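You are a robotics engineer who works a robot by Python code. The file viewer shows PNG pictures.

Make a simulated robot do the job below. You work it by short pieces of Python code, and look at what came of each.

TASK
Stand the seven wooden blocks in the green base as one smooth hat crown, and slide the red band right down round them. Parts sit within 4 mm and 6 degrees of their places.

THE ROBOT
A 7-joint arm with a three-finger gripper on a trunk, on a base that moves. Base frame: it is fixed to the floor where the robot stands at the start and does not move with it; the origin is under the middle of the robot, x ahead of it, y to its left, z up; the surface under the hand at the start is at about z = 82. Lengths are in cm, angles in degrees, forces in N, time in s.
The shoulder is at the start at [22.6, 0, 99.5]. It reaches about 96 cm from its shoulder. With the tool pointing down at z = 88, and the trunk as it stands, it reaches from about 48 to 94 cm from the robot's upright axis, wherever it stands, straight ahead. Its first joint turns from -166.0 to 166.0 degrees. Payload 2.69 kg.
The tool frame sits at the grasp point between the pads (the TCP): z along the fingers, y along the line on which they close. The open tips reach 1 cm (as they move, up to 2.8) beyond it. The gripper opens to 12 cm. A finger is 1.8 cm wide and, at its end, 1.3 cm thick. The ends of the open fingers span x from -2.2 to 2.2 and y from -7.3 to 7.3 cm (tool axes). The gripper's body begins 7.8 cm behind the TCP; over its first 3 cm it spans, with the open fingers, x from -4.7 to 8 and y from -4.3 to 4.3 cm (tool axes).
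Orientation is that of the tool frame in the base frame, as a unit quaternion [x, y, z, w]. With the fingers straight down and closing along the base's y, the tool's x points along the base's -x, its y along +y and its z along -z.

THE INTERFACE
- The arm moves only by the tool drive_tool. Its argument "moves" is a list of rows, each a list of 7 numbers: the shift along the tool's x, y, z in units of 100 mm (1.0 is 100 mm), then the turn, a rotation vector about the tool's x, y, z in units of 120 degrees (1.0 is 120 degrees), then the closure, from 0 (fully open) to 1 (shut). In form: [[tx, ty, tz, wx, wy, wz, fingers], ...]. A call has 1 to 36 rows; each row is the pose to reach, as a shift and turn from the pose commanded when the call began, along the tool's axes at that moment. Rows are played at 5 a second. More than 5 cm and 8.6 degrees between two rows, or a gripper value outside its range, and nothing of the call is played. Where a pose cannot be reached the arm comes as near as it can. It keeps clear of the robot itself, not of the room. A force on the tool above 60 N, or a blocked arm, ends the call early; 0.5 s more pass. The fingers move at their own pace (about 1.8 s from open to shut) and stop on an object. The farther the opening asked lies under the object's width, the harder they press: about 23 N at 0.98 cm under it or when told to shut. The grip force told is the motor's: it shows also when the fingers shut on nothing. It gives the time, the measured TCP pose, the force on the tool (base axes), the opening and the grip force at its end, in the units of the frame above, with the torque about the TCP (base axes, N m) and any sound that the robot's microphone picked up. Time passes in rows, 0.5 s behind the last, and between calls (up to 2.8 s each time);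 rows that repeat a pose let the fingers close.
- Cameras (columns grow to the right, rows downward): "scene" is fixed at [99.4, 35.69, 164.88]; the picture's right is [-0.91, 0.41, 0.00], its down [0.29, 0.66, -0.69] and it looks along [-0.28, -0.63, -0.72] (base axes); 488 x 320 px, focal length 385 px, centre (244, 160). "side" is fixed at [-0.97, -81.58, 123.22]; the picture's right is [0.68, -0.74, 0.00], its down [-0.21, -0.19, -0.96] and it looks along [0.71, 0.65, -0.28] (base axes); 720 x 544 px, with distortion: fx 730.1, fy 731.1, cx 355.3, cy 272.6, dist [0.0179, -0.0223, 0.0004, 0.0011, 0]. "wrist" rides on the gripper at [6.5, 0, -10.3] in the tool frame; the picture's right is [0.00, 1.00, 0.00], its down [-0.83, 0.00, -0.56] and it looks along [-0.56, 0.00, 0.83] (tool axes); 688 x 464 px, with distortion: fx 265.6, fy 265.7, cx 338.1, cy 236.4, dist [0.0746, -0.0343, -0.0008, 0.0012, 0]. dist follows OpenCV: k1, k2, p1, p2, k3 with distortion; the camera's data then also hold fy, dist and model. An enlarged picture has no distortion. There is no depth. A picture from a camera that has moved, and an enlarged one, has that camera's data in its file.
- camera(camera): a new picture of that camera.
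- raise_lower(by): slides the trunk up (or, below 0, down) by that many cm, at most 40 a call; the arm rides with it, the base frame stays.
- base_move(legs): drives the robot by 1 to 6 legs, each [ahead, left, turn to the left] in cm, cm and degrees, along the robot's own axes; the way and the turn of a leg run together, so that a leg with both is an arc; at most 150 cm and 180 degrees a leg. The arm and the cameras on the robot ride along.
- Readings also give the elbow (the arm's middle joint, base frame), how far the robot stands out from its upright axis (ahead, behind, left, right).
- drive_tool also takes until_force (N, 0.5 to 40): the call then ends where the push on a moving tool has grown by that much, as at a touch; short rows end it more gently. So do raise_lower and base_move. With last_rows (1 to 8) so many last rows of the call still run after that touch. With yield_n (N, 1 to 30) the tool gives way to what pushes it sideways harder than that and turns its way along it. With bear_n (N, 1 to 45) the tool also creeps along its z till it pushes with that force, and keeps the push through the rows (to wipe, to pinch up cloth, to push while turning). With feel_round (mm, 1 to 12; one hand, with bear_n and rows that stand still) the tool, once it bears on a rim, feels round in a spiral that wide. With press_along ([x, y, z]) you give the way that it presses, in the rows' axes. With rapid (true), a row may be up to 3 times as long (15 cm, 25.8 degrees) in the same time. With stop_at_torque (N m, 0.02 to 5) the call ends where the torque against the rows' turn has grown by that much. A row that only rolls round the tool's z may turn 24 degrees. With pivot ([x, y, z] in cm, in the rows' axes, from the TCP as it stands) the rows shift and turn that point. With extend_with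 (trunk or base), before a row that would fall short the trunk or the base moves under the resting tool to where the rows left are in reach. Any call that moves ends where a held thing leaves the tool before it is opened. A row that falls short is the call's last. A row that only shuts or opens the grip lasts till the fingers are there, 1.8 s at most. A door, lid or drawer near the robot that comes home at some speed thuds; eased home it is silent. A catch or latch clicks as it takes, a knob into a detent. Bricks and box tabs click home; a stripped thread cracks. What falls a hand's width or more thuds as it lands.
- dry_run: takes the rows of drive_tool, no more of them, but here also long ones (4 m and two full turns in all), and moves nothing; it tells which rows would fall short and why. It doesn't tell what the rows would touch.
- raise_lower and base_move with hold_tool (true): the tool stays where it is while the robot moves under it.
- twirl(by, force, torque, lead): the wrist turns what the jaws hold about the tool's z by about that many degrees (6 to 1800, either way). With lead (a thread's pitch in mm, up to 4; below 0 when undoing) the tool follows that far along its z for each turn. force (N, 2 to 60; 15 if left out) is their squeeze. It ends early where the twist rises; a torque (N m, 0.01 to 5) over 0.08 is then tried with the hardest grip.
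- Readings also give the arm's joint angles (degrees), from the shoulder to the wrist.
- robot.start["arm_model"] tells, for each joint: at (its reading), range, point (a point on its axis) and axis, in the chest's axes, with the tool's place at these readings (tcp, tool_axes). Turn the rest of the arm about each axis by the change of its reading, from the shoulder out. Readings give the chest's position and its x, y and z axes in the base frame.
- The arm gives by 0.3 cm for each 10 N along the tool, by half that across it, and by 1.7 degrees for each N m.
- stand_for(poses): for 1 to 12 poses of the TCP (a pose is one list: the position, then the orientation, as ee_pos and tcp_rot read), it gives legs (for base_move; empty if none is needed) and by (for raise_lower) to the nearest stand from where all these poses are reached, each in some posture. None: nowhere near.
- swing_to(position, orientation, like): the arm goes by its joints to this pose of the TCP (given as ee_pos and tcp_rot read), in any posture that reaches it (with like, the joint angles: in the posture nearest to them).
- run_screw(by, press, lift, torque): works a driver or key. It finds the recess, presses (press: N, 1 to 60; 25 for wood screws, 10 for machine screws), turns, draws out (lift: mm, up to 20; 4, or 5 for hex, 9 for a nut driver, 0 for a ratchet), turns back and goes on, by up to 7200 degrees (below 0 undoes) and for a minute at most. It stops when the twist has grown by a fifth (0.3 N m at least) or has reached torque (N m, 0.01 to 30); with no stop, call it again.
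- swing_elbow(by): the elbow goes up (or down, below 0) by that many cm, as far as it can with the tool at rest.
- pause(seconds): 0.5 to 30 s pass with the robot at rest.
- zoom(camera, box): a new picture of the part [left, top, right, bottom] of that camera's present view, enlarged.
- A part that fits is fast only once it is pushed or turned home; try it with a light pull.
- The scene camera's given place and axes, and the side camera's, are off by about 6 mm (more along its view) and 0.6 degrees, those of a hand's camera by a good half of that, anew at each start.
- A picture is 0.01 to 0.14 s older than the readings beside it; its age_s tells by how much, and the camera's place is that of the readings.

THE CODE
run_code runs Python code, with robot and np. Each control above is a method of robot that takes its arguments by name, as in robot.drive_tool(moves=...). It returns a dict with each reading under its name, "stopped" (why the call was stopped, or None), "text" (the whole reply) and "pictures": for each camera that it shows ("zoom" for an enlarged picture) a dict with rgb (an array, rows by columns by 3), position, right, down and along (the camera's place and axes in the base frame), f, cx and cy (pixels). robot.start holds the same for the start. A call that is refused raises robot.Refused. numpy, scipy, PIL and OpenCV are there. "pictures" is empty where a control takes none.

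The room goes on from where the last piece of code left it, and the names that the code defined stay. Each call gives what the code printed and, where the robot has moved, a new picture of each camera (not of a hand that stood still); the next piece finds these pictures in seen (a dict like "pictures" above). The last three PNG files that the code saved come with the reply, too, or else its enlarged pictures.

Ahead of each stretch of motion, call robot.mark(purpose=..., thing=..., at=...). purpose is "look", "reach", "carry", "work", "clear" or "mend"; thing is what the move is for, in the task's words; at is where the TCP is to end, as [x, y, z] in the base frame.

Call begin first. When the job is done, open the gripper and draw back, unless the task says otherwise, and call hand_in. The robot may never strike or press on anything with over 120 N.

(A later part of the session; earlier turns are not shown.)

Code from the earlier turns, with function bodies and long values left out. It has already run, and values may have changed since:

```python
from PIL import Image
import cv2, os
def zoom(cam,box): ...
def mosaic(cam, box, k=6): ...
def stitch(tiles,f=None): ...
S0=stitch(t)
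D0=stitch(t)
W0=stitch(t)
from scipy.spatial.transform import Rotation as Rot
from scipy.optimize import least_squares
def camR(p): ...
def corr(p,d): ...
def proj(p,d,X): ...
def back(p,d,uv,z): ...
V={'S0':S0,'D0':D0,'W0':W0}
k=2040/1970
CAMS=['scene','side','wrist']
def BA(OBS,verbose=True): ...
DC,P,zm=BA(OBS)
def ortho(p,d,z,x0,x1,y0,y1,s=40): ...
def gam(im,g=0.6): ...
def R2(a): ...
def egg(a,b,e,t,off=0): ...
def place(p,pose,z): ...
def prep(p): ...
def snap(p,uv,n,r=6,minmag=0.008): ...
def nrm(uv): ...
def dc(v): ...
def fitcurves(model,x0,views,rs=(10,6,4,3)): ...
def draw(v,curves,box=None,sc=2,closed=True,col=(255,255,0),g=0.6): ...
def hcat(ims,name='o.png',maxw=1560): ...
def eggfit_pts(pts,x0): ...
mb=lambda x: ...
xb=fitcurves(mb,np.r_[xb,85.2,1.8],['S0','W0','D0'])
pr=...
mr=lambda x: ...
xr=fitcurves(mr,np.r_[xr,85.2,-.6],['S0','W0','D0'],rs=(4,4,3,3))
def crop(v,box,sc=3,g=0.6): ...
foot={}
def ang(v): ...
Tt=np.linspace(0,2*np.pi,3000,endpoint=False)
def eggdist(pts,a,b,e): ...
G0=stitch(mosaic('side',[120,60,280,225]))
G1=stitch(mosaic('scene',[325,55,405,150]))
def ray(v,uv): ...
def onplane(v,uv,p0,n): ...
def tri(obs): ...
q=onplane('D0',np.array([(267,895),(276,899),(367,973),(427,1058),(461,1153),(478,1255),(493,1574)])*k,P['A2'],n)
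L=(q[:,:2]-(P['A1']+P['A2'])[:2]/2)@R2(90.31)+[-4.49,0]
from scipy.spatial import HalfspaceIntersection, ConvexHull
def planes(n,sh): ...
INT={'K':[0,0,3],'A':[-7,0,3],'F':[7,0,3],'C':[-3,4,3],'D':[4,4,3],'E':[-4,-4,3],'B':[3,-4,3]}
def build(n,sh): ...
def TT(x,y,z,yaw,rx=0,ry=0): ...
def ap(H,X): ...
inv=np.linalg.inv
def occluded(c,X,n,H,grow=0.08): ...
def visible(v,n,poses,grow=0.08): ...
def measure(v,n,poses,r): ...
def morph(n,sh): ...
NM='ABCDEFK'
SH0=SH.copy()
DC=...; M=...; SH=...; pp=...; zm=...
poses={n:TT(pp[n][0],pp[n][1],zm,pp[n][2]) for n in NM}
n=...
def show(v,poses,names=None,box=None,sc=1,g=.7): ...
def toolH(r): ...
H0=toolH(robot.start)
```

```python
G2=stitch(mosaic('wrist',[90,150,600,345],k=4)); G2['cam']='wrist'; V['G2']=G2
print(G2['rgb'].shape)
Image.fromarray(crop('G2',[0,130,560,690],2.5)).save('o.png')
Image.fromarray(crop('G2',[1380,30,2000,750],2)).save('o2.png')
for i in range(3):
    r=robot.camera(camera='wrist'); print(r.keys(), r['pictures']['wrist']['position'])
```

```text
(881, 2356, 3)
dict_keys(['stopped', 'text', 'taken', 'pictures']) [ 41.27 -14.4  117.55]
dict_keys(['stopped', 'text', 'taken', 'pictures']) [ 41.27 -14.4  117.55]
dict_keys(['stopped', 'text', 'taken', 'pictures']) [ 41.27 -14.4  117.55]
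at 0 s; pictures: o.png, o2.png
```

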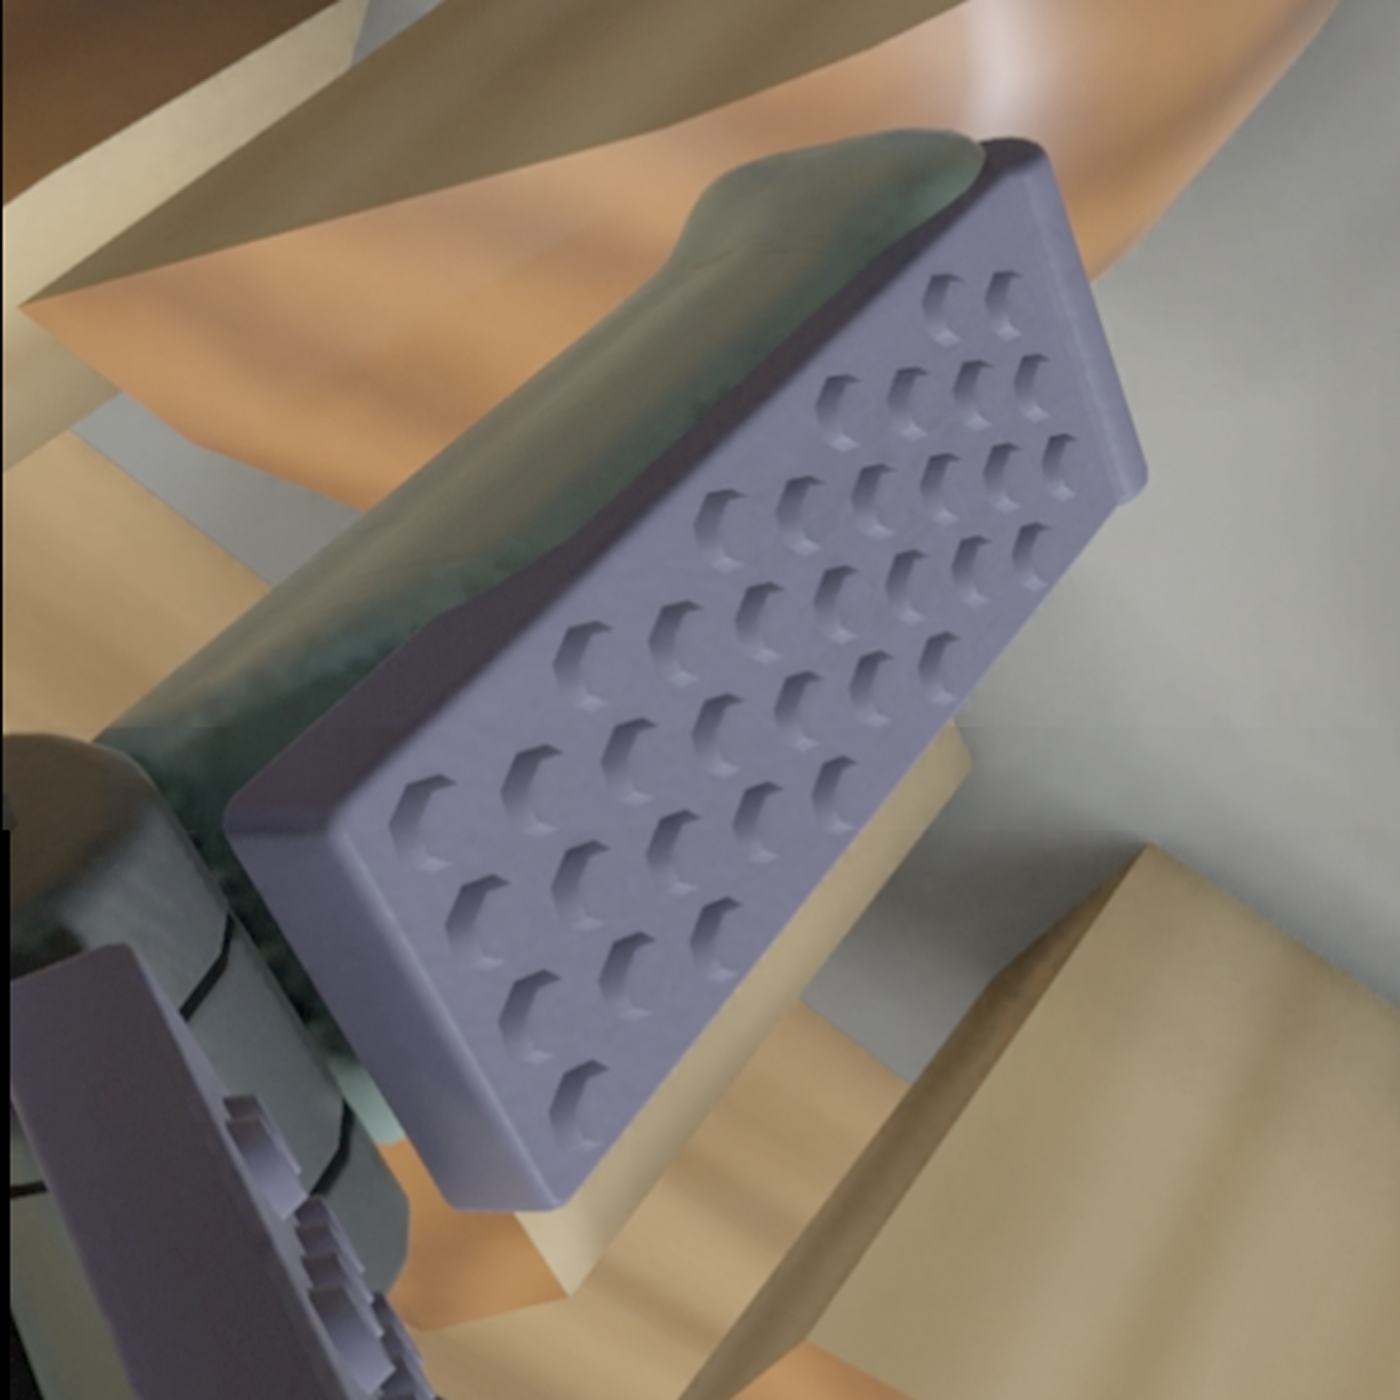

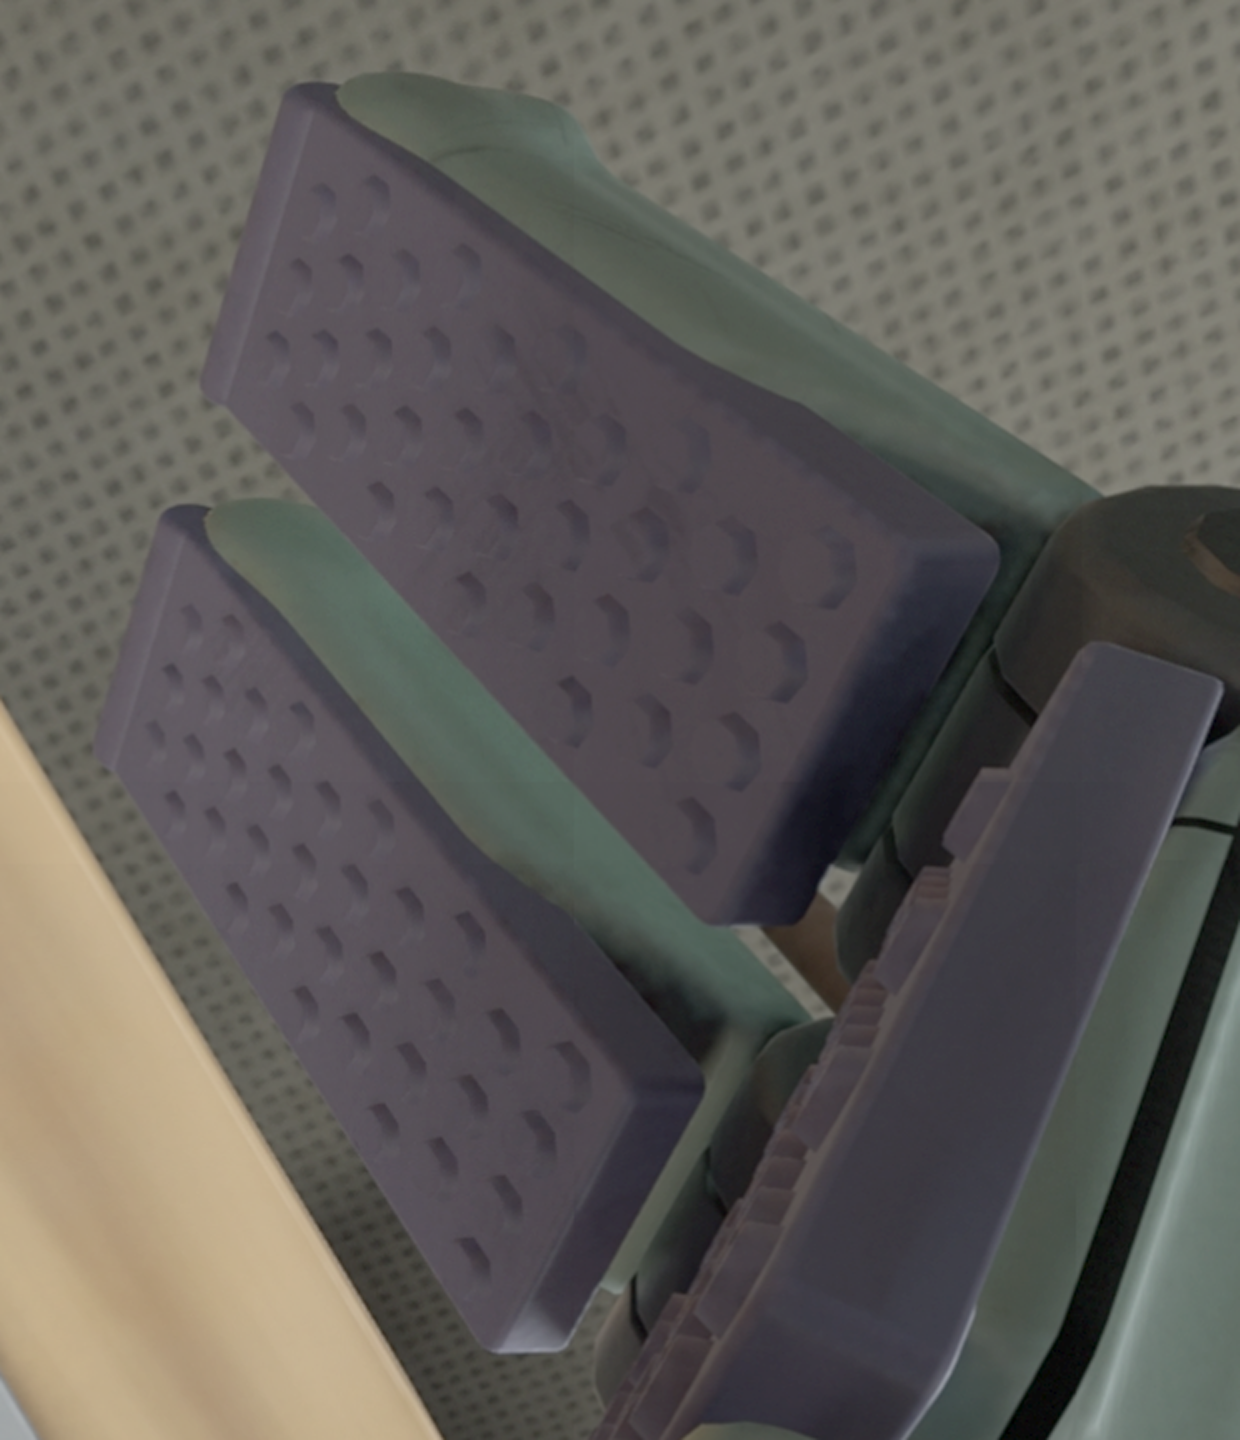

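```python
PADS=[]
for uv,X in [((1045,148),(.9,-6,1)),((1150,478),(-.9,-6,1)),((335,822),(.9,-6.08,0)),((562,1212),(-.9,-6.08,0))]: PADS.append(('G2',np.array(uv)/2.5+[0,130],X))
for uv,X in [((286,90),(2.2,6,1)),((198,388),(.4,6,1)),((905,550),(2.2,6.08,0)),((708,924),(.4,6.08,0)),((163,508),(-.4,6,1)),((93,750),(-2.2,6,1)),((632,1095),(-.4,6.08,0)),((490,1353),(-2.2,6.08,0))]: PADS.append(('G2',np.array(uv)/2+[1380,30],X))
for uv,X in [((243,851),(2.2,6,1)),((324,839),(.4,6,1)),((357,831),(-.4,6,1)),((435,820),(-2.2,6,1)),((224,608),(2.2,6.08,0)),((302,603),(.4,6.08,0)),((414,589),(-2.2,6.08,0))]: PADS.append(('G0',np.array(uv,float),X))
for uv,X in [((122,491),(-.9,-6,1)),((178,475),(.9,-6,1)),((149,347),(-.9,-6.08,0))]: PADS.append(('G1',np.array(uv)/1.5,X))
def pegg(a,b,e,off=0,N=40):
    O=egg(a,b,e,np.arange(N)*2*np.pi/N,off); u=(np.arange(6)+.5)/6
    return (O[:,None]*(1-u)[None,:,None]+np.roll(O,-1,0)[:,None]*u[None,:,None]).reshape(-1,2)
for v in ['S0','D0','W0']: V[v]['static']=NM
def measc(v,C,r,poses):
    p=V[v]; R,c=corr(p,dc(v)); uv=proj(p,dc(v),C); n=nrm(uv); q,ok=snap(p,uv,n,r); h,w=p['rgb'].shape[:2]
    ok&=(uv[:,0]>10)&(uv[:,1]>10)&(uv[:,0]<w-10)&(uv[:,1]<h-10)&((C-c)@R[:,2]>1)
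    for o in poses: ok&=~occluded(c,C,o,poses[o])
    if 'mask' in p:
        ii=np.where(ok)[0]; ok[ii]=~p['mask'][uv[ii,1].astype(int),uv[ii,0].astype(int)]
    return np.where(ok)[0],q[ok],n[ok]
def dc(v): return DC[V[v]['cam']]+V[v].get('dd',0)
def calib(views,rs=(5,3,2.5)):
    global DC,zm,pp,SH,M,xb,xr
    wv=[v for v in views if V[v]['cam']=='wrist']
    for r in rs:
        poses={n:TT(pp[n][0],pp[n][1],zm,pp[n][2]) for n in NM}
        data=[(v,n,measure(v,n,V[v].get('poses',poses),r)) for v in views for n in V[v]['static']]
        dcur=[(v,j,measc(v,C,r,V[v].get('poses',poses))) for v in views for j,C in enumerate(mb(xb)+mr(xr))]
        def f(x):
            d={c:x[6*i:6*i+6] for i,c in enumerate(CAMS)}; z=x[18]; q=x[19:40].reshape(7,3); sh=x[40:62]; Cs=mb(x[62:70])+mr(x[70:78]); dd=dict(zip(wv,x[79:].reshape(-1,6)))
            D=lambda v:d[V[v]['cam']]+dd.get(v,0)
            X={n:ap(TT(q[i,0],q[i,1],z,q[i,2]),morph(n,sh)) for i,n in enumerate(NM)}
            out=[((proj(V[v],D(v),X[n][m[0]])-m[1])*m[2]).sum(1) for v,n,m in data if m is not None]
            out+=[((proj(V[v],D(v),Cs[j])[m[0]]-m[1])*m[2]).sum(1)*.7 for v,j,m in dcur]
            out=np.concatenate(out); out=np.sign(out)*np.sqrt(np.log1p(out**2/(.5*(r/2.5)**2)))*.3*r/2.5
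            pad=[]
            Ra,ca=corr(W0,d['wrist']); Rb,cb=corr(W0,D('W0'))
            for v,uv,Xt in PADS:
                Xw=ap(H0,[Xt[0],Xt[1],.88 if Xt[2] else x[78]])
                if v!='G2': Xw=Rb@Ra.T@(Xw-ca)+cb
                dist=(Xw-V[v]['position'])@V[v]['along']
                pad+=list((proj(V[v],D(v),Xw)[0]-uv)*dist/V[v]['f']/.06)
            return np.r_[out,pad,np.concatenate([d[c]/(s*np.array([.4,.4,.7,.4,.4,.4])) for c,s in zip(CAMS,[1,1,.55])]),(sh-SH0)/.5,x[79:]/np.tile([.05,.05,.05,.1,.1,.1],len(wv))]
        s=least_squares(f,np.r_[np.concatenate([DC[c] for c in CAMS]),zm,np.ravel([pp[n] for n in NM]),SH,xb,xr,-3.8,np.concatenate([V[v].get('dd',np.zeros(6)) for v in wv])],max_nfev=10,x_scale='jac')
        x=s.x; DC={c:x[6*i:6*i+6] for i,c in enumerate(CAMS)}; zm=x[18]; pp=dict(zip(NM,x[19:40].reshape(7,3))); SH=x[40:62]; xb=x[62:70]; xr=x[70:78]; M={n:build(n,SH) for n in NM}
        for v,d in zip(wv,x[79:].reshape(-1,6)): V[v]['dd']=d
    print(DC,zm,pp,SH,xb,xr,x[78],x[79:].reshape(-1,6),sep='\n')
import time; t0=time.time()
calib(['S0','D0','W0']); print(time.time()-t0)
poses={n:TT(pp[n][0],pp[n][1],zm,pp[n][2]) for n in NM}
DOWN=np.diag([-1.,1,-1,1])
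def G(x,y,z,psi): return TT(x,y,z,psi)@DOWN
def rows_of(Hs,ws,Hc):
    out=[]
    for H,w in zip(Hs,ws):
        D=inv(Hc)@H; out.append([*(D[:3,3]/10),*(np.degrees(Rot.from_matrix(D[:3,:3]).as_rotvec())/120),float(np.clip(1-w/12,0,1))])
    return [[float(a) for a in r] for r in out]
gE=ap(poses['E'],[-3.7,-4.95,0]); print(gE)
print(robot.dry_run(moves=rows_of([G(gE[0],gE[1],100,130.6),G(gE[0],gE[1],89.5,130.6)],[8,8],H0))['text'])
for nm,H in {'Fhi':G(91.5,.3,103,141),'Flo':G(91.5,.3,89,141),'band':G(87.2,-23.4,86.5,120),'bandhi':G(87.2,-23.4,104,120),'C':G(56,-46,104,220),'D':G(67.6,-41.5,104,3),'K':G(75.8,-35.2,111,40)}.items():
    print(nm,robot.dry_run(moves=rows_of([H],[8],H0))['text'])
```

```text
{'scene': array([0.543, 0.335, 0.747, 0.144, 0.214, 0.024]), 'side': array([ 0.119,  0.005,  0.274, -0.411,  0.039,  0.215]), 'wrist': array([-0.014,  0.447,  0.304, -0.013,  0.081,  0.379])}
82.93667752402042
{'A': array([ 47.14 , -31.768,  90.665]), 'B': array([ 51.526, -37.27 , 105.018]), 'C': array([ 60.722, -48.512,  40.64 ]), 'D': array([  70.882,  -35.953, -176.843]), 'E': array([ 74.875,  -4.98 , 130.595]), 'F': array([86.848, -5.284, 50.624]), 'K': array([ 75.609, -35.201,  40.657])}
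[ 9.754  7.863  0.149  2.39   0.035 -3.982  4.378  0.05   1.588 -0.252 -2.272  0.3   10.958  0.02   5.98   7.656  9.157 10.256  0.976  0.91   0.8    0.63 ]
[ 69.413 -19.031  30.34    9.832   7.942   0.15   84.891   1.765]
[ 95.775 -18.263 210.624  10.316   8.409   0.141  85.285  -0.465]
-3.769380332495486
[[-0.004  0.008 -0.003  0.002  0.017  0.058]]
13.684398889541626
[81.042 -4.568 82.937]
every row is in reach
Fhi would fall short: row 1 (row 1: the arm is stretched; short by 1.8 cm and 5.0 degrees; no clear posture reaches the last pose from here; it does with the base 10.0 cm ahead and 0.0 to the left; it does with the tool turned by [23.0, -19.0, 0.0] degrees about the base axes; with extend_with the robot looks for a place from which the rows are in reach)
Flo every row is in reach
band every row is in reach
bandhi would fall short: row 1 (row 1: the arm is stretched; short by 2.0 cm and 6.0 degrees; no clear posture reaches the last pose from here; it does with the base 10.0 cm ahead and 0.0 to the left; it does with the tool turned by [15.0, -26.0, 0.0] degrees about the base axes; with extend_with the robot looks for a place from which the rows are in reach)
C would fall short: row 1 (row 1: joint 6, 7 at its end (1 is at the shoulder); short by 10.7 cm and 46.0 degrees; another posture of the arm reaches the last pose; with extend_with the robot looks for a place from which the rows are in reach)
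D every row is in reach
K would fall short: row 1 (row 1: joint 2, 6 at its end (1 is at the shoulder); short by 0.5 cm and 1.0 degrees; no clear posture reaches the last pose from here; it does with the base 10.0 cm ahead and 0.0 to the left; it does with the tool turned by [-12.0, -10.0, 0.0] degrees about the base axes; with extend_with the robot looks for a place from which the rows are in reach)
at 0 s; pictures: scene, wrist, side
```

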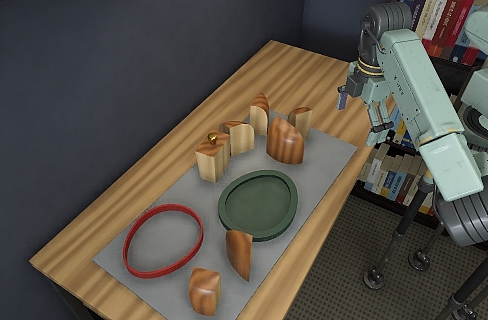

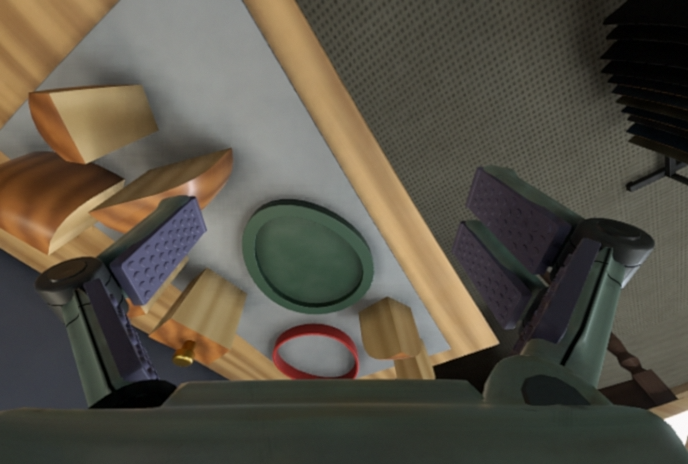

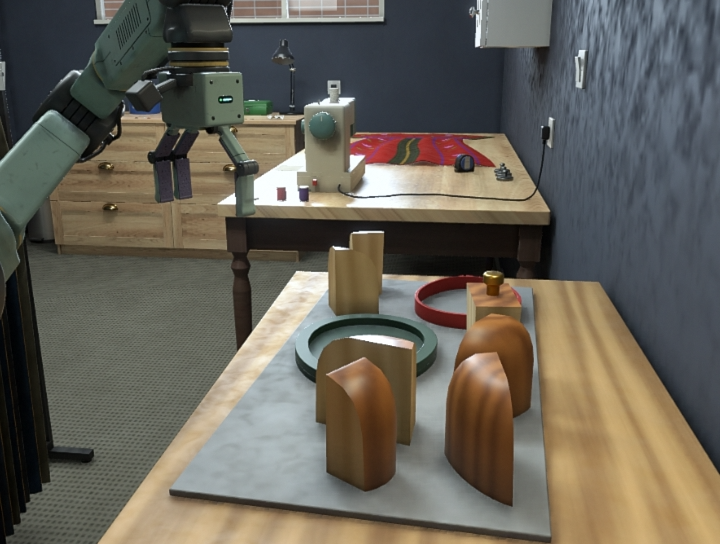

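```python
tl=lambda v,uv,x: ap(inv(H0),onplane(v,uv,ap(H0,[x,0,0]),H0[:3,0]))
print('prox pad thumb',tl('W0',[(492,912),(655,1245),(433,932),(590,1305)],.9))
print('prox pad f1',tl('G2',np.array([(1090,642),(760,1290),(1222,682),(975,1320)])/2+[1380,30],2.2))
print('knuckle',tl('W0',[(366,878)],1.2), ap(inv(H0),tri([('W0',(366,878)),('G0',(718,653))])))
print('prox pad side',tl('G0',[(591,480),(690,637)],.9),tl('G0',[(218,583),(298,452)],2.2))
print('knob',onplane('D0',np.array([(1178,345),(1300,345),(1199,410),(1272,410),(1179,320),(1180,362),(1198,378),(1198,428),(1239,308)])*k,ap(poses['K'],[.2,0,0]),np.r_[D0['along'][:2],0])-ap(poses['K'],[.2,0,0]))
zf=zm+0.8
HB=TT(xb[0],xb[1],zf,xb[2])
GR={'E':(-3.7,-4.9,0),'B':(2.0,-5.2,0),'D':(3.4,5.2,180),'C':(-1.7,5.15,180),'A':(-7,0,90),'F':(7.2,0,90),'K':(.2,0,90)}
def seq(names):
    Hs=[];lab=[]
    for n in names:
        g=GR[n]; h=14.2 if n=='K' else 7
        for nm,B_,z in [('pre',poses[n],15 if n!='K' else 18),('pick',poses[n],h),('hi',HB,h+12),('place',HB,h),('out',HB,max(15,h+4))]:
            Hs.append(B_@G(g[0],g[1],z,g[2])); lab.append(n+nm)
            if n=='D' and nm=='pick': Hs.append(G(66,-30,103,106)); lab.append('Dmid')
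    return Hs,lab
for names in ['EBDC','AFK']:
    Hs,lab=seq(names)
    if names=='AFK': Hs=[G(60,-20,100,90)]+Hs; lab=['mid']+lab
    print(list(enumerate(lab,1)))
    try: print(robot.dry_run(moves=rows_of(Hs,[8]*len(Hs),H0))['text'])
    except Exception as e: print(e)
```

```text
prox pad thumb [[ 0.9   -6.323 -4.335]
 [ 0.9   -3.708 -6.841]
 [ 0.9   -6.586 -4.534]
 [ 0.9   -3.842 -7.149]]
prox pad f1 [[ 2.2    6.28  -4.369]
 [ 2.2    3.66  -6.896]
 [ 2.2    6.526 -4.593]
 [ 2.2    4.079 -6.979]]
knuckle [[ 1.2   -7.06  -4.313]] [ 1.042 -7.287 -4.153]
prox pad side [[ 0.9   -3.839 -6.849]
 [ 0.9   -6.38  -4.339]] [[ 2.2    6.145 -4.292]
 [ 2.2    3.154 -6.957]]
knob [[-0.876  0.957 12.907]
 [ 0.912 -0.995 12.897]
 [-0.52   0.568 11.422]
 [ 0.555 -0.605 11.416]
 [-0.88   0.96  13.474]
 [-0.835  0.911 12.521]
 [-0.559  0.61  12.154]
 [-0.521  0.569 11.009]
 [-0.011  0.012 13.74 ]]
[(1, 'Epre'), (2, 'Epick'), (3, 'Ehi'), (4, 'Eplace'), (5, 'Eout'), (6, 'Bpre'), (7, 'Bpick'), (8, 'Bhi'), (9, 'Bplace'), (10, 'Bout'), (11, 'Dpre'), (12, 'Dpick'), (13, 'Dmid'), (14, 'Dhi'), (15, 'Dplace'), (16, 'Dout'), (17, 'Cpre'), (18, 'Cpick'), (19, 'Chi'), (20, 'Cplace'), (21, 'Cout')]
would fall short: row 14, 15, 16, 17, 18, 19, 20, 21 (row 14: joint 6, 7 at its end (1 is at the shoulder); short by 5.9 cm and 85.0 degrees; another posture of the arm reaches the last pose; with extend_with the robot looks for a place from which the rows are in reach)
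[(1, 'mid'), (2, 'Apre'), (3, 'Apick'), (4, 'Ahi'), (5, 'Aplace'), (6, 'Aout'), (7, 'Fpre'), (8, 'Fpick'), (9, 'Fhi'), (10, 'Fplace'), (11, 'Fout'), (12, 'Kpre'), (13, 'Kpick'), (14, 'Khi'), (15, 'Kplace'), (16, 'Kout')]
would fall short: row 2, 3, 4 (row 2: joint 6, 7 at its end (1 is at the shoulder); short by 6.4 cm and 77.0 degrees; another posture of the arm reaches the last pose; with extend_with the robot looks for a place from which the rows are in reach)
at 0 s; pictures: scene, wrist, side
```

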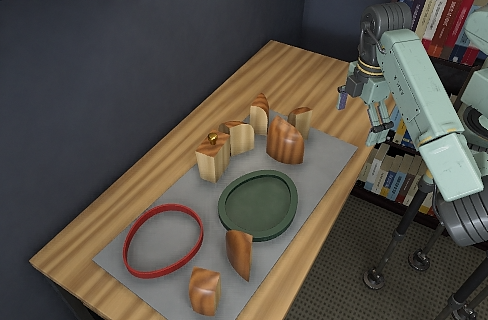

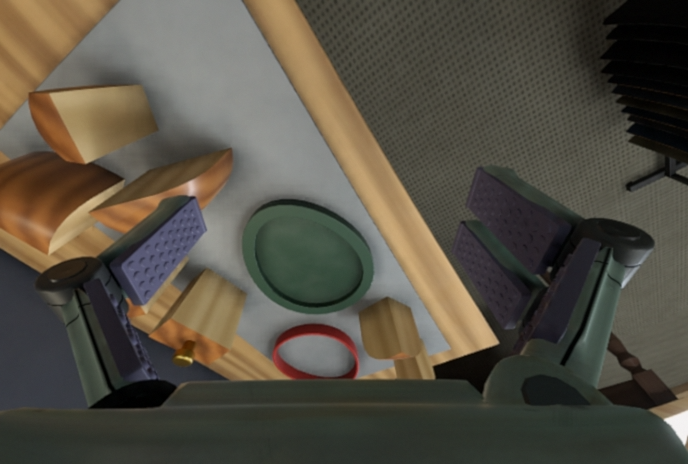

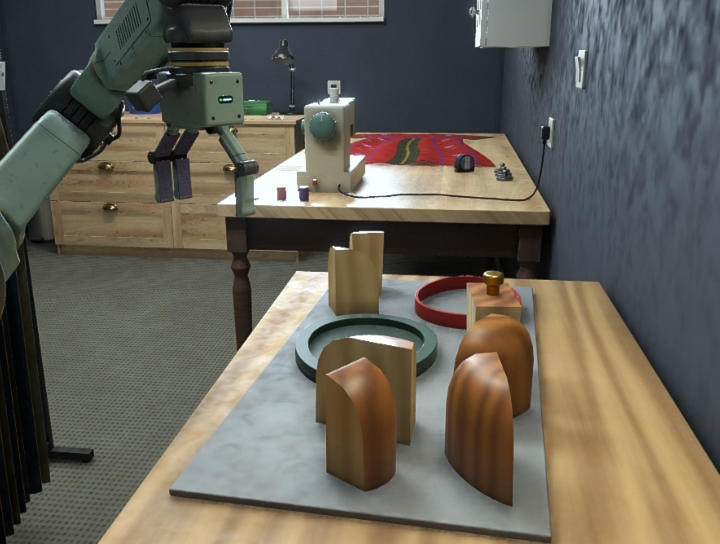

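```python
def psi_of(H): return ang(H[:2,1])-90
def dry(Hs,Hc,lab=None):
    rows=rows_of(Hs,[8]*len(Hs),Hc); a=np.degrees(np.unwrap(np.radians([0]+[r[5]*120 for r in rows])))[1:]
    for r,b in zip(rows,a): r[3]=r[4]=0.; r[5]=float(b/120)
    if lab: print([(i+1,l,round(psi_of(Hc)-b)) for i,(l,b) in enumerate(zip(lab,a))])
    try: print(robot.dry_run(moves=rows)['text'])
    except Exception as e: print(e)
for names in ['EBDC','AFK']:
    Hs,lab=seq(names)
    if names=='AFK': Hs=[G(60,-20,100,90)]+Hs; lab=['mid']+lab
    dry(Hs,H0,lab)
dry([G(87,-23.4,95,120.6),G(87,-23.4,86.5,120.6),G(86,-22,98,120.6),G(82,-18,100,30),G(78,-14,100,-59.5),G(78,-14,95,-59.5)],H0)
```

```text
[(1, 'Epre', 131), (2, 'Epick', 131), (3, 'Ehi', 30), (4, 'Eplace', 30), (5, 'Eout', 30), (6, 'Bpre', 105), (7, 'Bpick', 105), (8, 'Bhi', 30), (9, 'Bplace', 30), (10, 'Bout', 30), (11, 'Dpre', 3), (12, 'Dpick', 3), (13, 'Dmid', 106), (14, 'Dhi', 210), (15, 'Dplace', 210), (16, 'Dout', 210), (17, 'Cpre', 221), (18, 'Cpick', 221), (19, 'Chi', 210), (20, 'Cplace', 210), (21, 'Cout', 210)]
every row is in reach
[(1, 'mid', 90), (2, 'Apre', 181), (3, 'Apick', 181), (4, 'Ahi', 120), (5, 'Aplace', 120), (6, 'Aout', 120), (7, 'Fpre', 141), (8, 'Fpick', 141), (9, 'Fhi', 120), (10, 'Fplace', 120), (11, 'Fout', 120), (12, 'Kpre', 131), (13, 'Kpick', 131), (14, 'Khi', 120), (15, 'Kplace', 120), (16, 'Kout', 120)]
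every row is in reach
would fall short: row 5, 6 (row 5: joint 6, 7 at its end (1 is at the shoulder); short by 0.8 cm and 13.0 degrees; another posture of the arm reaches the last pose; with extend_with the robot looks for a place from which the rows are in reach)
at 0 s; pictures: scene, wrist, side
```

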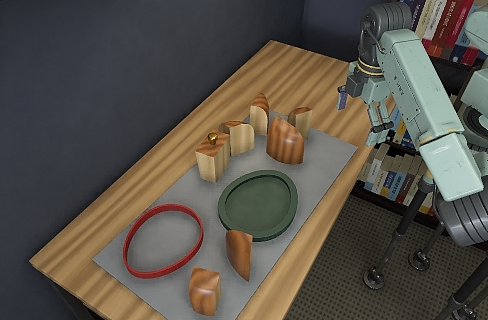

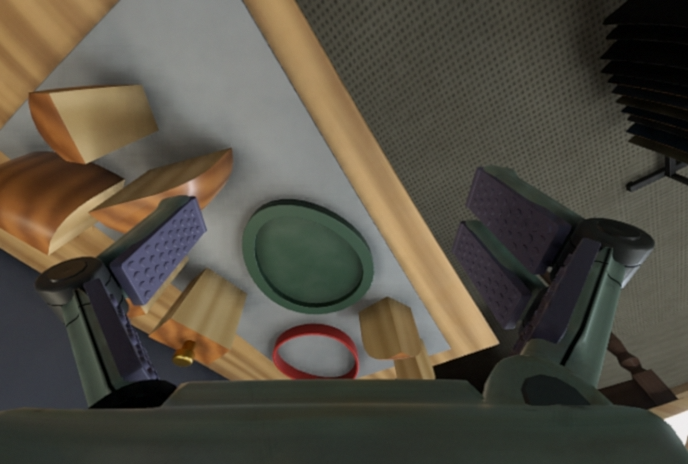

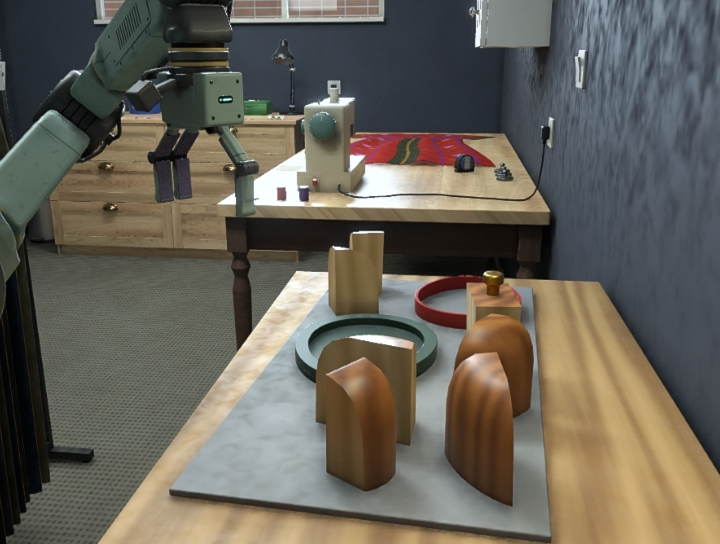

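```python
CMD=G(47.8,-14.62,107.55,0.0); WC=12.0; LAST=robot.start
def vec(H,ref=None):
    A=H@DOWN; ps=ang(A[:2,0])
    if ref is not None: ps=ref+(ps-ref+180)%360-180
    rv=np.degrees((Rot.from_euler('z',-ps,degrees=True)*Rot.from_matrix(A[:3,:3])).as_rotvec())
    return np.r_[H[:3,3],ps+rv[2],rv[0],rv[1]]
def mat(v): return TT(*v[:6])@DOWN
PSI=0.0
def plan(wps,sig=0.9):
    # wps: (H, width, cm per row[, psi reference]); corners are rounded, ends eased
    pts=[np.r_[vec(CMD,PSI),WC]]; ts=[0.]
    for w in wps:
        p=np.r_[vec(w[0],w[3] if len(w)>3 else pts[-1][3]),w[1]]; d=p-pts[-1]
        ts.append(ts[-1]+max(np.linalg.norm(d[:3])/w[2],np.linalg.norm(d[3:6])/8.3,abs(d[6])/1.3,0.3)); pts.append(p)
    pts=np.array(pts); n=int(np.ceil(ts[-1]+2*sig)); ts=np.array(ts)*(n-2*sig)/ts[-1]+sig
    u=np.linspace(-sig,sig,21)
    return np.array([[np.interp(i+u,ts,pts[:,j]).mean() for j in range(7)] for i in range(1,n+1)])
def report(r):
    Hm=toolH(r); print('t',r['time'],'stopped',r['stopped'],'| meas',vec(Hm,PSI),'| cmd',vec(CMD,PSI),'| F',r['ft_force'],'T',r['wrist_torque'],'w',r['gripper_width'],'gf',r['gripper_force'],'q',r['joint angles'],{a:b for a,b in r.items() if a not in robot.start})
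def play(path,**kw):
    global CMD,WC,PSI,LAST
    for i in range(0,len(path),36):
        part=path[i:i+36]
        r=robot.drive_tool(moves=rows_of([mat(p) for p in part],part[:,6],CMD),**kw); LAST=r
        WC=part[-1,6]
        if r['stopped']: CMD=toolH(r); PSI=vec(CMD,part[-1,3])[3]; report(r); return r
        CMD=mat(part[-1]); PSI=part[-1,3]
    report(r); return r
def go(wps,purpose=None,thing=None,sig=.9,**kw):
    path=plan(wps,sig)
    if purpose: robot.mark(purpose=purpose,thing=thing,at=[round(float(a),1) for a in path[-1,:3]])
    return play(path,**kw)
def grasp_local(n,xg,h=7.0):
    O=pegg(*SH[:3]); zt=h-2.8
    if n in 'BCDE':
        O=O[O[:,1]>0][::-1]; yo=np.interp(np.linspace(xg-.9,xg+.9,19),O[:,0],O[:,1]).max(); yi=SH[3]+SH[13]+SH[4]*zt; s=1 if n in 'CD' else -1
        return G(xg,s*(yo+yi)/2,h,180 if s>0 else 0),yo-yi
gl,wd=grasp_local('E',-4.0); print(wd)
up=lambda H,dz: TT(0,0,dz,0)@H
Hg=poses['E']@gl
r=go([(up(Hg,11.5),7.5,3.5,130),(up(Hg,8.5),7.5,2)],'reach','wooden block')
```

```text
4.539198910279472
t 4.5 stopped None | meas [ 81.06  -4.79  98.32 130.61   0.     0.  ] | cmd [ 81.143  -4.877  98.437 130.595   0.      0.   ] | F [-0.4, 0.0, -0.3] T [0.0, 0.04, -0.03] w 7.67 gf 0.0 q [-33.5, 114.6, 88.2, 70.6, 67.1, 99.4, 10.0] {"joints allow a turn about the tool's z of": [160.0, -180.0]}
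at 4 s; pictures: scene, wrist, side
```

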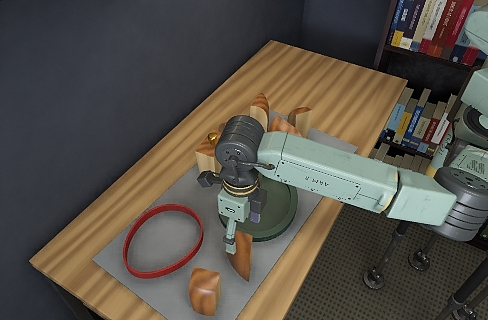

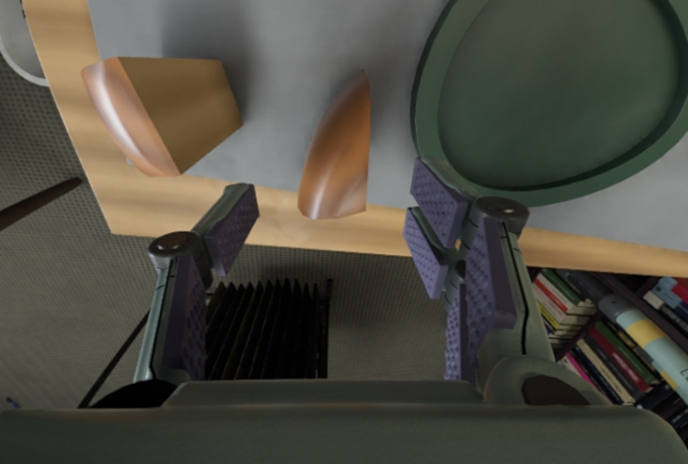

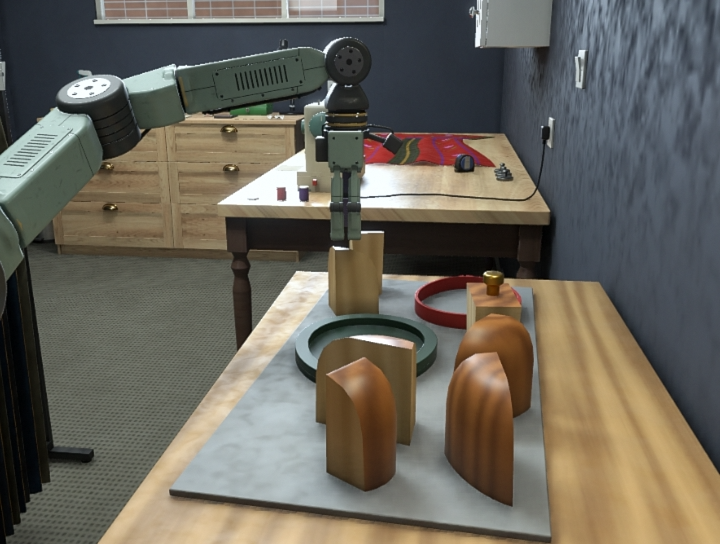

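```python
import itertools
def tipz(w): return 2.8-5.65+np.sqrt(5.65**2-(w/2+1.3-3.17)**2)
def gparts(w,g=0.15):
    box=lambda x0,x1,y0,y1,z0,z1: np.array(list(itertools.product((x0-g,x1+g),(min(y0,y1)-g,max(y0,y1)+g),(z0-g,z1+g))))
    zt=tipz(w); out=[box(-3.2,3.2,-4.3,4.3,-25,-7.8),box(-6.5,-3,-2,2,-13,-8)]
    for x,s in [(0,-1),(1.3,1),(-1.3,1)]:
        out.append(box(x-.9,x+.9,s*w/2,s*(w/2+1.4),zt-4.8,zt))
        kn=box(x-1.15,x+1.15,s*(w/2+.4),s*(w/2+2.15),zt-6,zt-4.3); out.append(np.vstack([kn,box(x-1.15,x+1.15,s*2.3,s*4.1,-8.5,-7.2)]))
    return out
def gmask(v,Ht,w):
    p=V[v]; m=np.zeros(p['rgb'].shape[:2],np.uint8); parts=gparts(w)
    if p['cam']=='wrist':
        parts=parts[2:]; m[int(p['cy']+p['f']*.51):]=1
    else: parts.append(np.array(list(itertools.product((3,9),(-2,2),(-14,-8.5)))))
    for b in parts: cv2.fillConvexPoly(m,cv2.convexHull(np.clip(proj(p,dc(v),ap(Ht,b)),-1e4,1e4).astype(np.int32)),1)
    m|=cv2.dilate((p['rgb'].sum(2)==0).astype(np.uint8),np.ones((17,17),np.uint8))
    p['mask']=m>0
def shot(name,cam,pts=None):
    if cam=='wrist': p=stitch(mosaic('wrist',[0,0,630,380],k=3))
    else:
        p0=robot.start['pictures'][cam]; uv=proj(p0,DC[cam],pts); h,w=p0['rgb'].shape[:2]
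        p=stitch(mosaic(cam,[max(uv[:,0].min()-8,0),max(uv[:,1].min()-8,0),min(uv[:,0].max()+8,w),min(uv[:,1].max()+8,h)],k=6 if cam=='scene' else 4))
    p['cam']=cam; p['tool']=toolH(LAST); p['cmd']=CMD.copy(); V[name]=p; gmask(name,toolH(LAST),LAST['gripper_width']); return p
gmask('W0',H0,12)
W1=shot('W1','wrist'); W1['static']='EF'
print(ap(inv(toolH(LAST)),W1['position']),ap(inv(H0),W0['position']))
calib(['S0','D0','W0','W1'],rs=(12,8,5,3,2.5))
poses={n:TT(pp[n][0],pp[n][1],zm,pp[n][2]) for n in NM}
hcat([show('W1',poses,'EF')],'o.png'); hcat([draw('W1',mb(xb),sc=1)],'o2.png')
```

```text
[  6.359  -0.119 -10.21 ] [ 6.58   0.203 -9.98 ]
{'scene': array([ 0.851,  0.544,  0.302,  0.14 ,  0.02 , -0.208]), 'side': array([ 0.491, -0.064,  0.337, -0.404, -0.256,  0.134]), 'wrist': array([-0.027,  0.449,  0.289, -0.017,  0.195,  0.223])}
82.92232698671476
{'A': array([ 47.262, -31.647,  91.009]), 'B': array([ 51.696, -37.125, 105.353]), 'C': array([ 60.958, -48.335,  40.936]), 'D': array([  71.061,  -35.713, -176.496]), 'E': array([ 74.93 ,  -4.637, 130.867]), 'F': array([86.931, -4.873, 50.941]), 'K': array([ 75.811, -34.923,  40.956])}
[ 9.763  7.869  0.148  2.39   0.035 -3.988  4.38   0.05   1.583 -0.251 -2.274  0.3   10.978  0.015  5.99   7.675  9.17  10.276  0.975  0.911  0.8    0.631]
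[ 69.523 -18.752  30.644   9.865   7.958   0.148  84.875   1.771]
[ 95.88  -17.997 207.255  10.198   8.371   0.153  85.283  -0.   ]
-3.778651478330875
[[ 0.106  0.031 -0.026 -0.021  0.119 -0.043]
 [ 0.078 -0.084 -0.018  0.066  0.135 -0.02 ]]
at 4 s; pictures: o.png, o2.png
```

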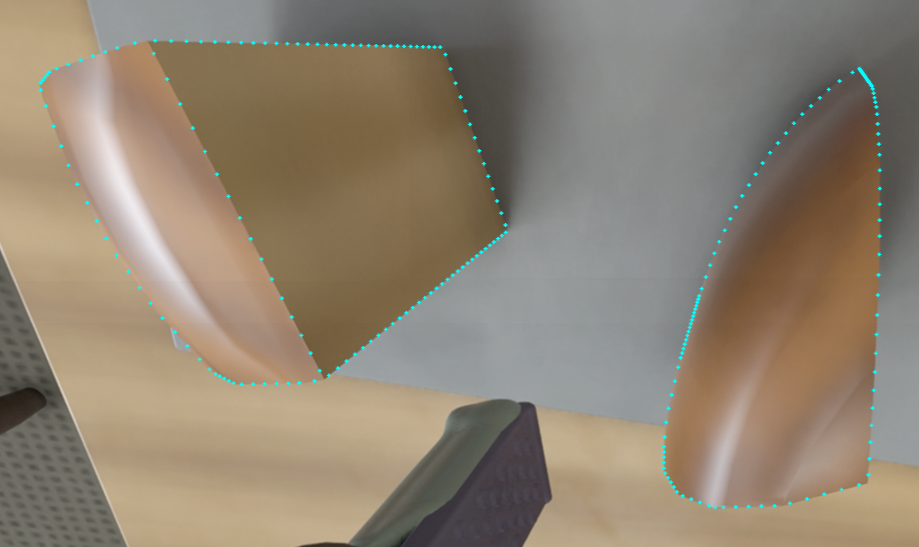

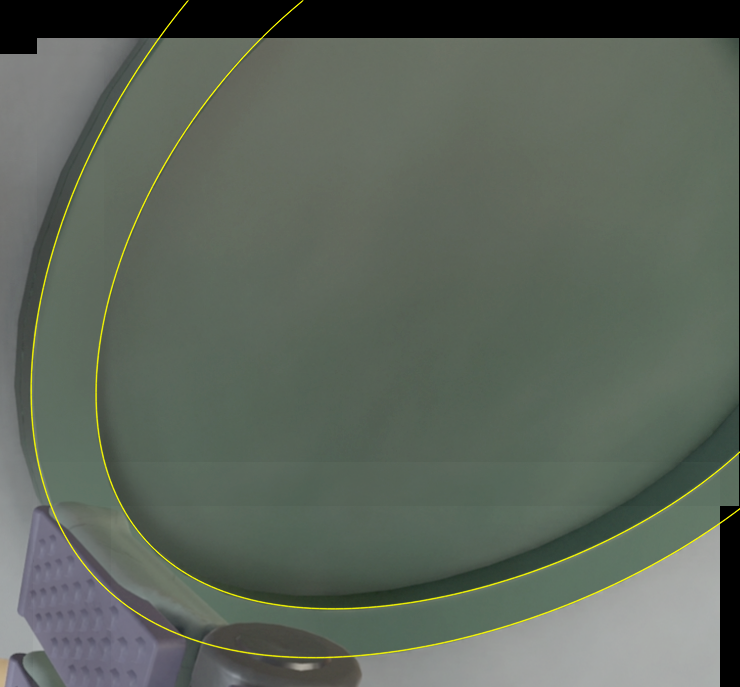

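```python
def camH(p):
    H=np.eye(4); H[:3,:3]=camR(p); H[:3,3]=p['position']; return H
W0['tool']=H0; W0['cmd']=G(47.8,-14.62,107.55,0.0); G2['tool']=H0; G2['cmd']=W0['cmd']
for p in (W0,W1): print(inv(p['cmd'])@camH(p))
MOUNT=np.eye(4); MOUNT[:3,:3]=camR(dict(right=[0,1,0],down=[-.83,0,-.558],along=[-.558,0,.83])); MOUNT[:3,3]=[6.45,0,-10.2]
def retie(p):
    if 'given' not in p: p['given']=camH(p)
    H=p['cmd']@MOUNT; p.update(position=H[:3,3],right=H[:3,0],down=H[:3,1],along=H[:3,2])
for p in (W0,W1,G2): retie(p)
H0=W0['cmd']
_shot=shot
def shot(name,cam,pts=None):
    p=_shot(name,cam,pts)
    if cam=='wrist': retie(p)
    gmask(name,CMD,LAST['gripper_width']); return p
def locate(v,rs=(20,12,8,5,3),base=True):
    # pose of one wrist view against what is known
    ps=V[v].get('poses',poses); V[v].setdefault('dd',np.zeros(6))
    for r in rs:
        data=[(ap(ps[n],M[n]['X']),measure(v,n,ps,r)) for n in V[v]['static']]
        if base: data+=[(C,measc(v,C,r,ps)) for C in mb(xb)]
        def f(x):
            out=np.concatenate([((proj(V[v],DC['wrist']+x,X[m[0]])-m[1])*m[2]).sum(1) for X,m in data if m is not None and len(m[0])])
            return np.r_[np.sign(out)*np.sqrt(np.log1p(out**2/(.5*(r/2.5)**2)))*.3*r/2.5,x/[.07,.07,.07,.2,.2,.2]]
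        V[v]['dd']=least_squares(f,V[v]['dd']).x
    print(v,'dd',V[v]['dd'])
locate('W0'); locate('W1')
xr=eggfit_pts(back(S0,DC['scene'],pr,85.28)[:,:2],[96,-18,210,10.3,8.4,.14]); xr=fitcurves(mr,np.r_[xr,85.28,-.47],['S0','D0'],rs=(3,3,3))
calib(['S0','D0','W0','W1'],rs=(4,3,2.5))
poses={n:TT(pp[n][0],pp[n][1],zm,pp[n][2]) for n in NM}
```

```text
[[  0.006  -0.831  -0.556   6.53 ]
 [  1.      0.004   0.004   0.22 ]
 [ -0.001  -0.556   0.831 -10.   ]
 [  0.      0.      0.      1.   ]]
[[  0.003  -0.831  -0.556   6.24 ]
 [  1.      0.003   0.001  -0.115]
 [  0.001  -0.556   0.831 -10.093]
 [  0.      0.      0.      1.   ]]
W0 dd [ 0.296 -0.107  0.075  0.154  0.423 -0.221]
W1 dd [-0.034 -0.007  0.165  0.116  0.229 -0.237]
[ 95.944 -17.829 211.435  10.307   8.451   0.137] 0.11581889030299253
med res 0.2601205904173197 [ 95.931 -17.837 210.94   10.341   8.429   0.14   85.274  -0.47 ]
{'scene': array([0.524, 0.367, 0.627, 0.145, 0.223, 0.038]), 'side': array([ 0.092,  0.056,  0.13 , -0.409,  0.053,  0.222]), 'wrist': array([0.194, 0.219, 0.403, 0.111, 0.262, 0.237])}
82.86518133332957
{'A': array([ 47.099, -31.785,  90.65 ]), 'B': array([ 51.494, -37.292, 105.005]), 'C': array([ 60.695, -48.555,  40.62 ]), 'D': array([  70.872,  -35.987, -176.864]), 'E': array([ 74.891,  -4.953, 130.557]), 'F': array([86.883, -5.261, 50.601]), 'K': array([ 75.613, -35.227,  40.635])}
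[ 9.766  7.872  0.149  2.392  0.035 -3.987  4.384  0.05   1.59  -0.252 -2.276  0.3   10.976  0.018  5.988  7.677  9.171 10.271  0.975  0.91   0.8    0.631]
[ 69.42  -19.028  30.308   9.857   7.956   0.148  84.818   1.768]
[ 95.819 -18.268 210.607  10.334   8.423   0.141  85.218  -0.466]
-3.7784166897021736
[[ 0.021  0.008  0.007  0.003  0.08  -0.003]
 [ 0.021 -0.008 -0.017  0.019  0.013  0.016]]
at 4 s; pictures: none, as the robot has not moved
```

```python
def grip(w,n=1):
    p=np.r_[vec(CMD,PSI),w]; return play(np.array([p]*n))
Hg=poses['E']@gl
path=plan([(up(Hg,3),7.0,2.2),(Hg,6.0,1.5)])
robot.mark(purpose='reach',thing='wooden block',at=[float(a) for a in Hg[:3,3]])
def closing(path,ws): return np.vstack([path]+[np.r_[path[-1,:6],w] for w in ws])
r=play(closing(path,[5.3,4.7,4.1,3.4,3.3]))
```

```text
t 8.2 stopped None | meas [ 81.1    -4.87   89.98  130.714  -0.104  -0.048] | cmd [ 81.158  -4.855  89.865 130.557   0.      0.   ] | F [0.0, 0.6, 0.0] T [-0.03, -0.02, -0.03] w 4.53 gf 21.9 q [-35.6, 108.9, 92.0, 78.3, 71.3, 92.0, 6.6] {'mean force': [0.19, 0.15, 0.13], "joints allow a turn about the tool's z of": [160.0, -180.0]}
at 8 s; pictures: scene, wrist, side
```

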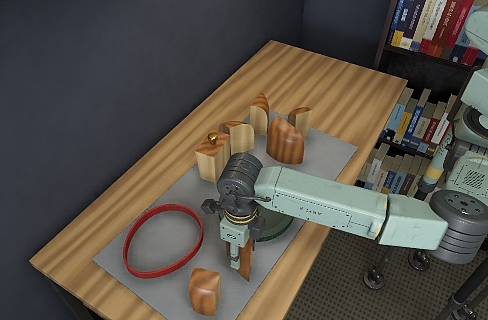

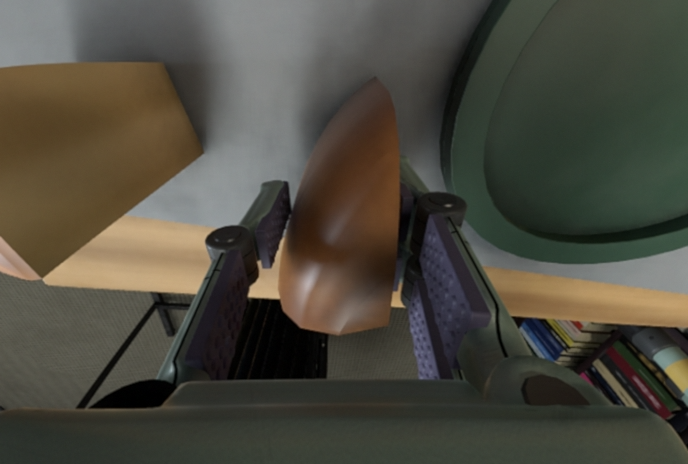

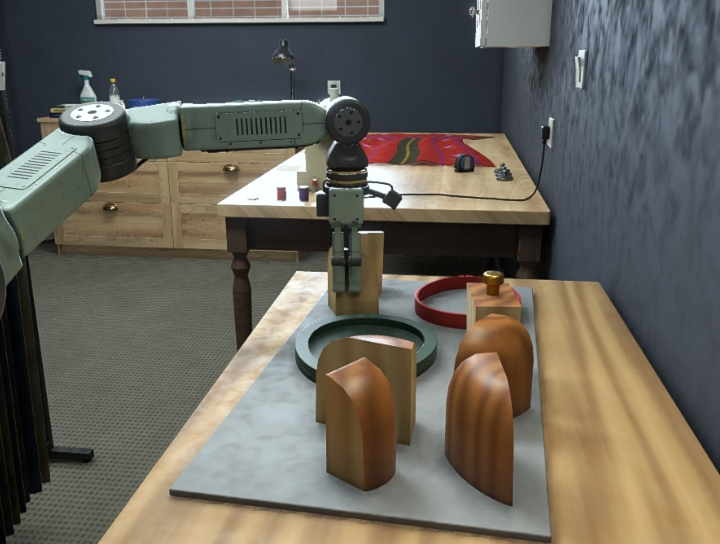

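```python
NV=[1]
def pv(H): return vec(H@DOWN)
def fitpose(n,views,rs=(16,10,6,4,2.5),flat=False,sig=(.5,3)):
    c=M[n]['com']; Hs=poses[n].copy(); x=np.zeros(6)
    mk=lambda x: Hs@TT(*c,0)@TT(*x)@TT(*-c,0)
    for r in rs:
        poses[n]=mk(x); data=[(v,measure(v,n,poses,max(2.5,r*(1 if V[v]['cam']=='wrist' else .6)))) for v in views]
        data=[(v,m) for v,m in data if m is not None and len(m[0])]
        def res(x):
            X=ap(mk(x),M[n]['X']); return [((proj(V[v],dc(v),X[m[0]])-m[1])*m[2]).sum(1) for v,m in data]
        def f(x):
            out=np.concatenate(res(x)); o=np.r_[np.sign(out)*np.sqrt(np.log1p(out**2/(.5*(r/2.5)**2)))*.3*r/2.5,x/np.repeat(sig,3)]
            if flat: q=pv(mk(x)); o=np.r_[o,(q[2]-flat)/.02,q[4:]/.05]
            return o
        x=least_squares(f,x).x
    poses[n]=mk(x); print(n,'change',x,'res',[(v,len(e),round(float(np.median(abs(e))),2)) for (v,m),e in zip(data,res(x))])
def look(n,static,fit=True,pic=True,**kw):
    NV[0]+=1; i=NV[0]; pts=ap(poses[n],M[n]['vs'])
    vs=['W%d'%i,'S%d'%i,'D%d'%i]
    for v,c in zip(vs,['wrist','scene','side']): shot(v,c,pts)
    V[vs[0]]['static']=static; locate(vs[0],rs=(8,5,3))
    if fit: fitpose(n,vs,**kw)
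    V[vs[0]]['poses']={a:b.copy() for a,b in poses.items()}
    if pic:
        ims=[]
        for v in vs:
            uv=proj(V[v],dc(v),ap(poses[n],M[n]['vs'])); box=[*np.maximum(uv.min(0)-60,0).astype(int),*(uv.max(0)+60).astype(int)]
            ims.append(show(v,poses,box=box,sc=800/(box[3]-box[1])))
        hcat(ims,'o.png')
    return vs
vs=look('E','F'); print(pv(poses['E']),pp['E'])
```

```text
W2 dd [ 0.107  0.039 -0.133 -0.004  0.038 -0.165]
E change [0.032 0.07  0.003 0.851 0.042 0.029] res [('W2', 68, 0.19), ('S2', 62, 0.13), ('D2', 86, 0.03)]
[ 74.812  -5.071  82.869 131.407   0.042   0.029] [ 74.891  -4.953 130.557]
at 8 s; pictures: o.png
```

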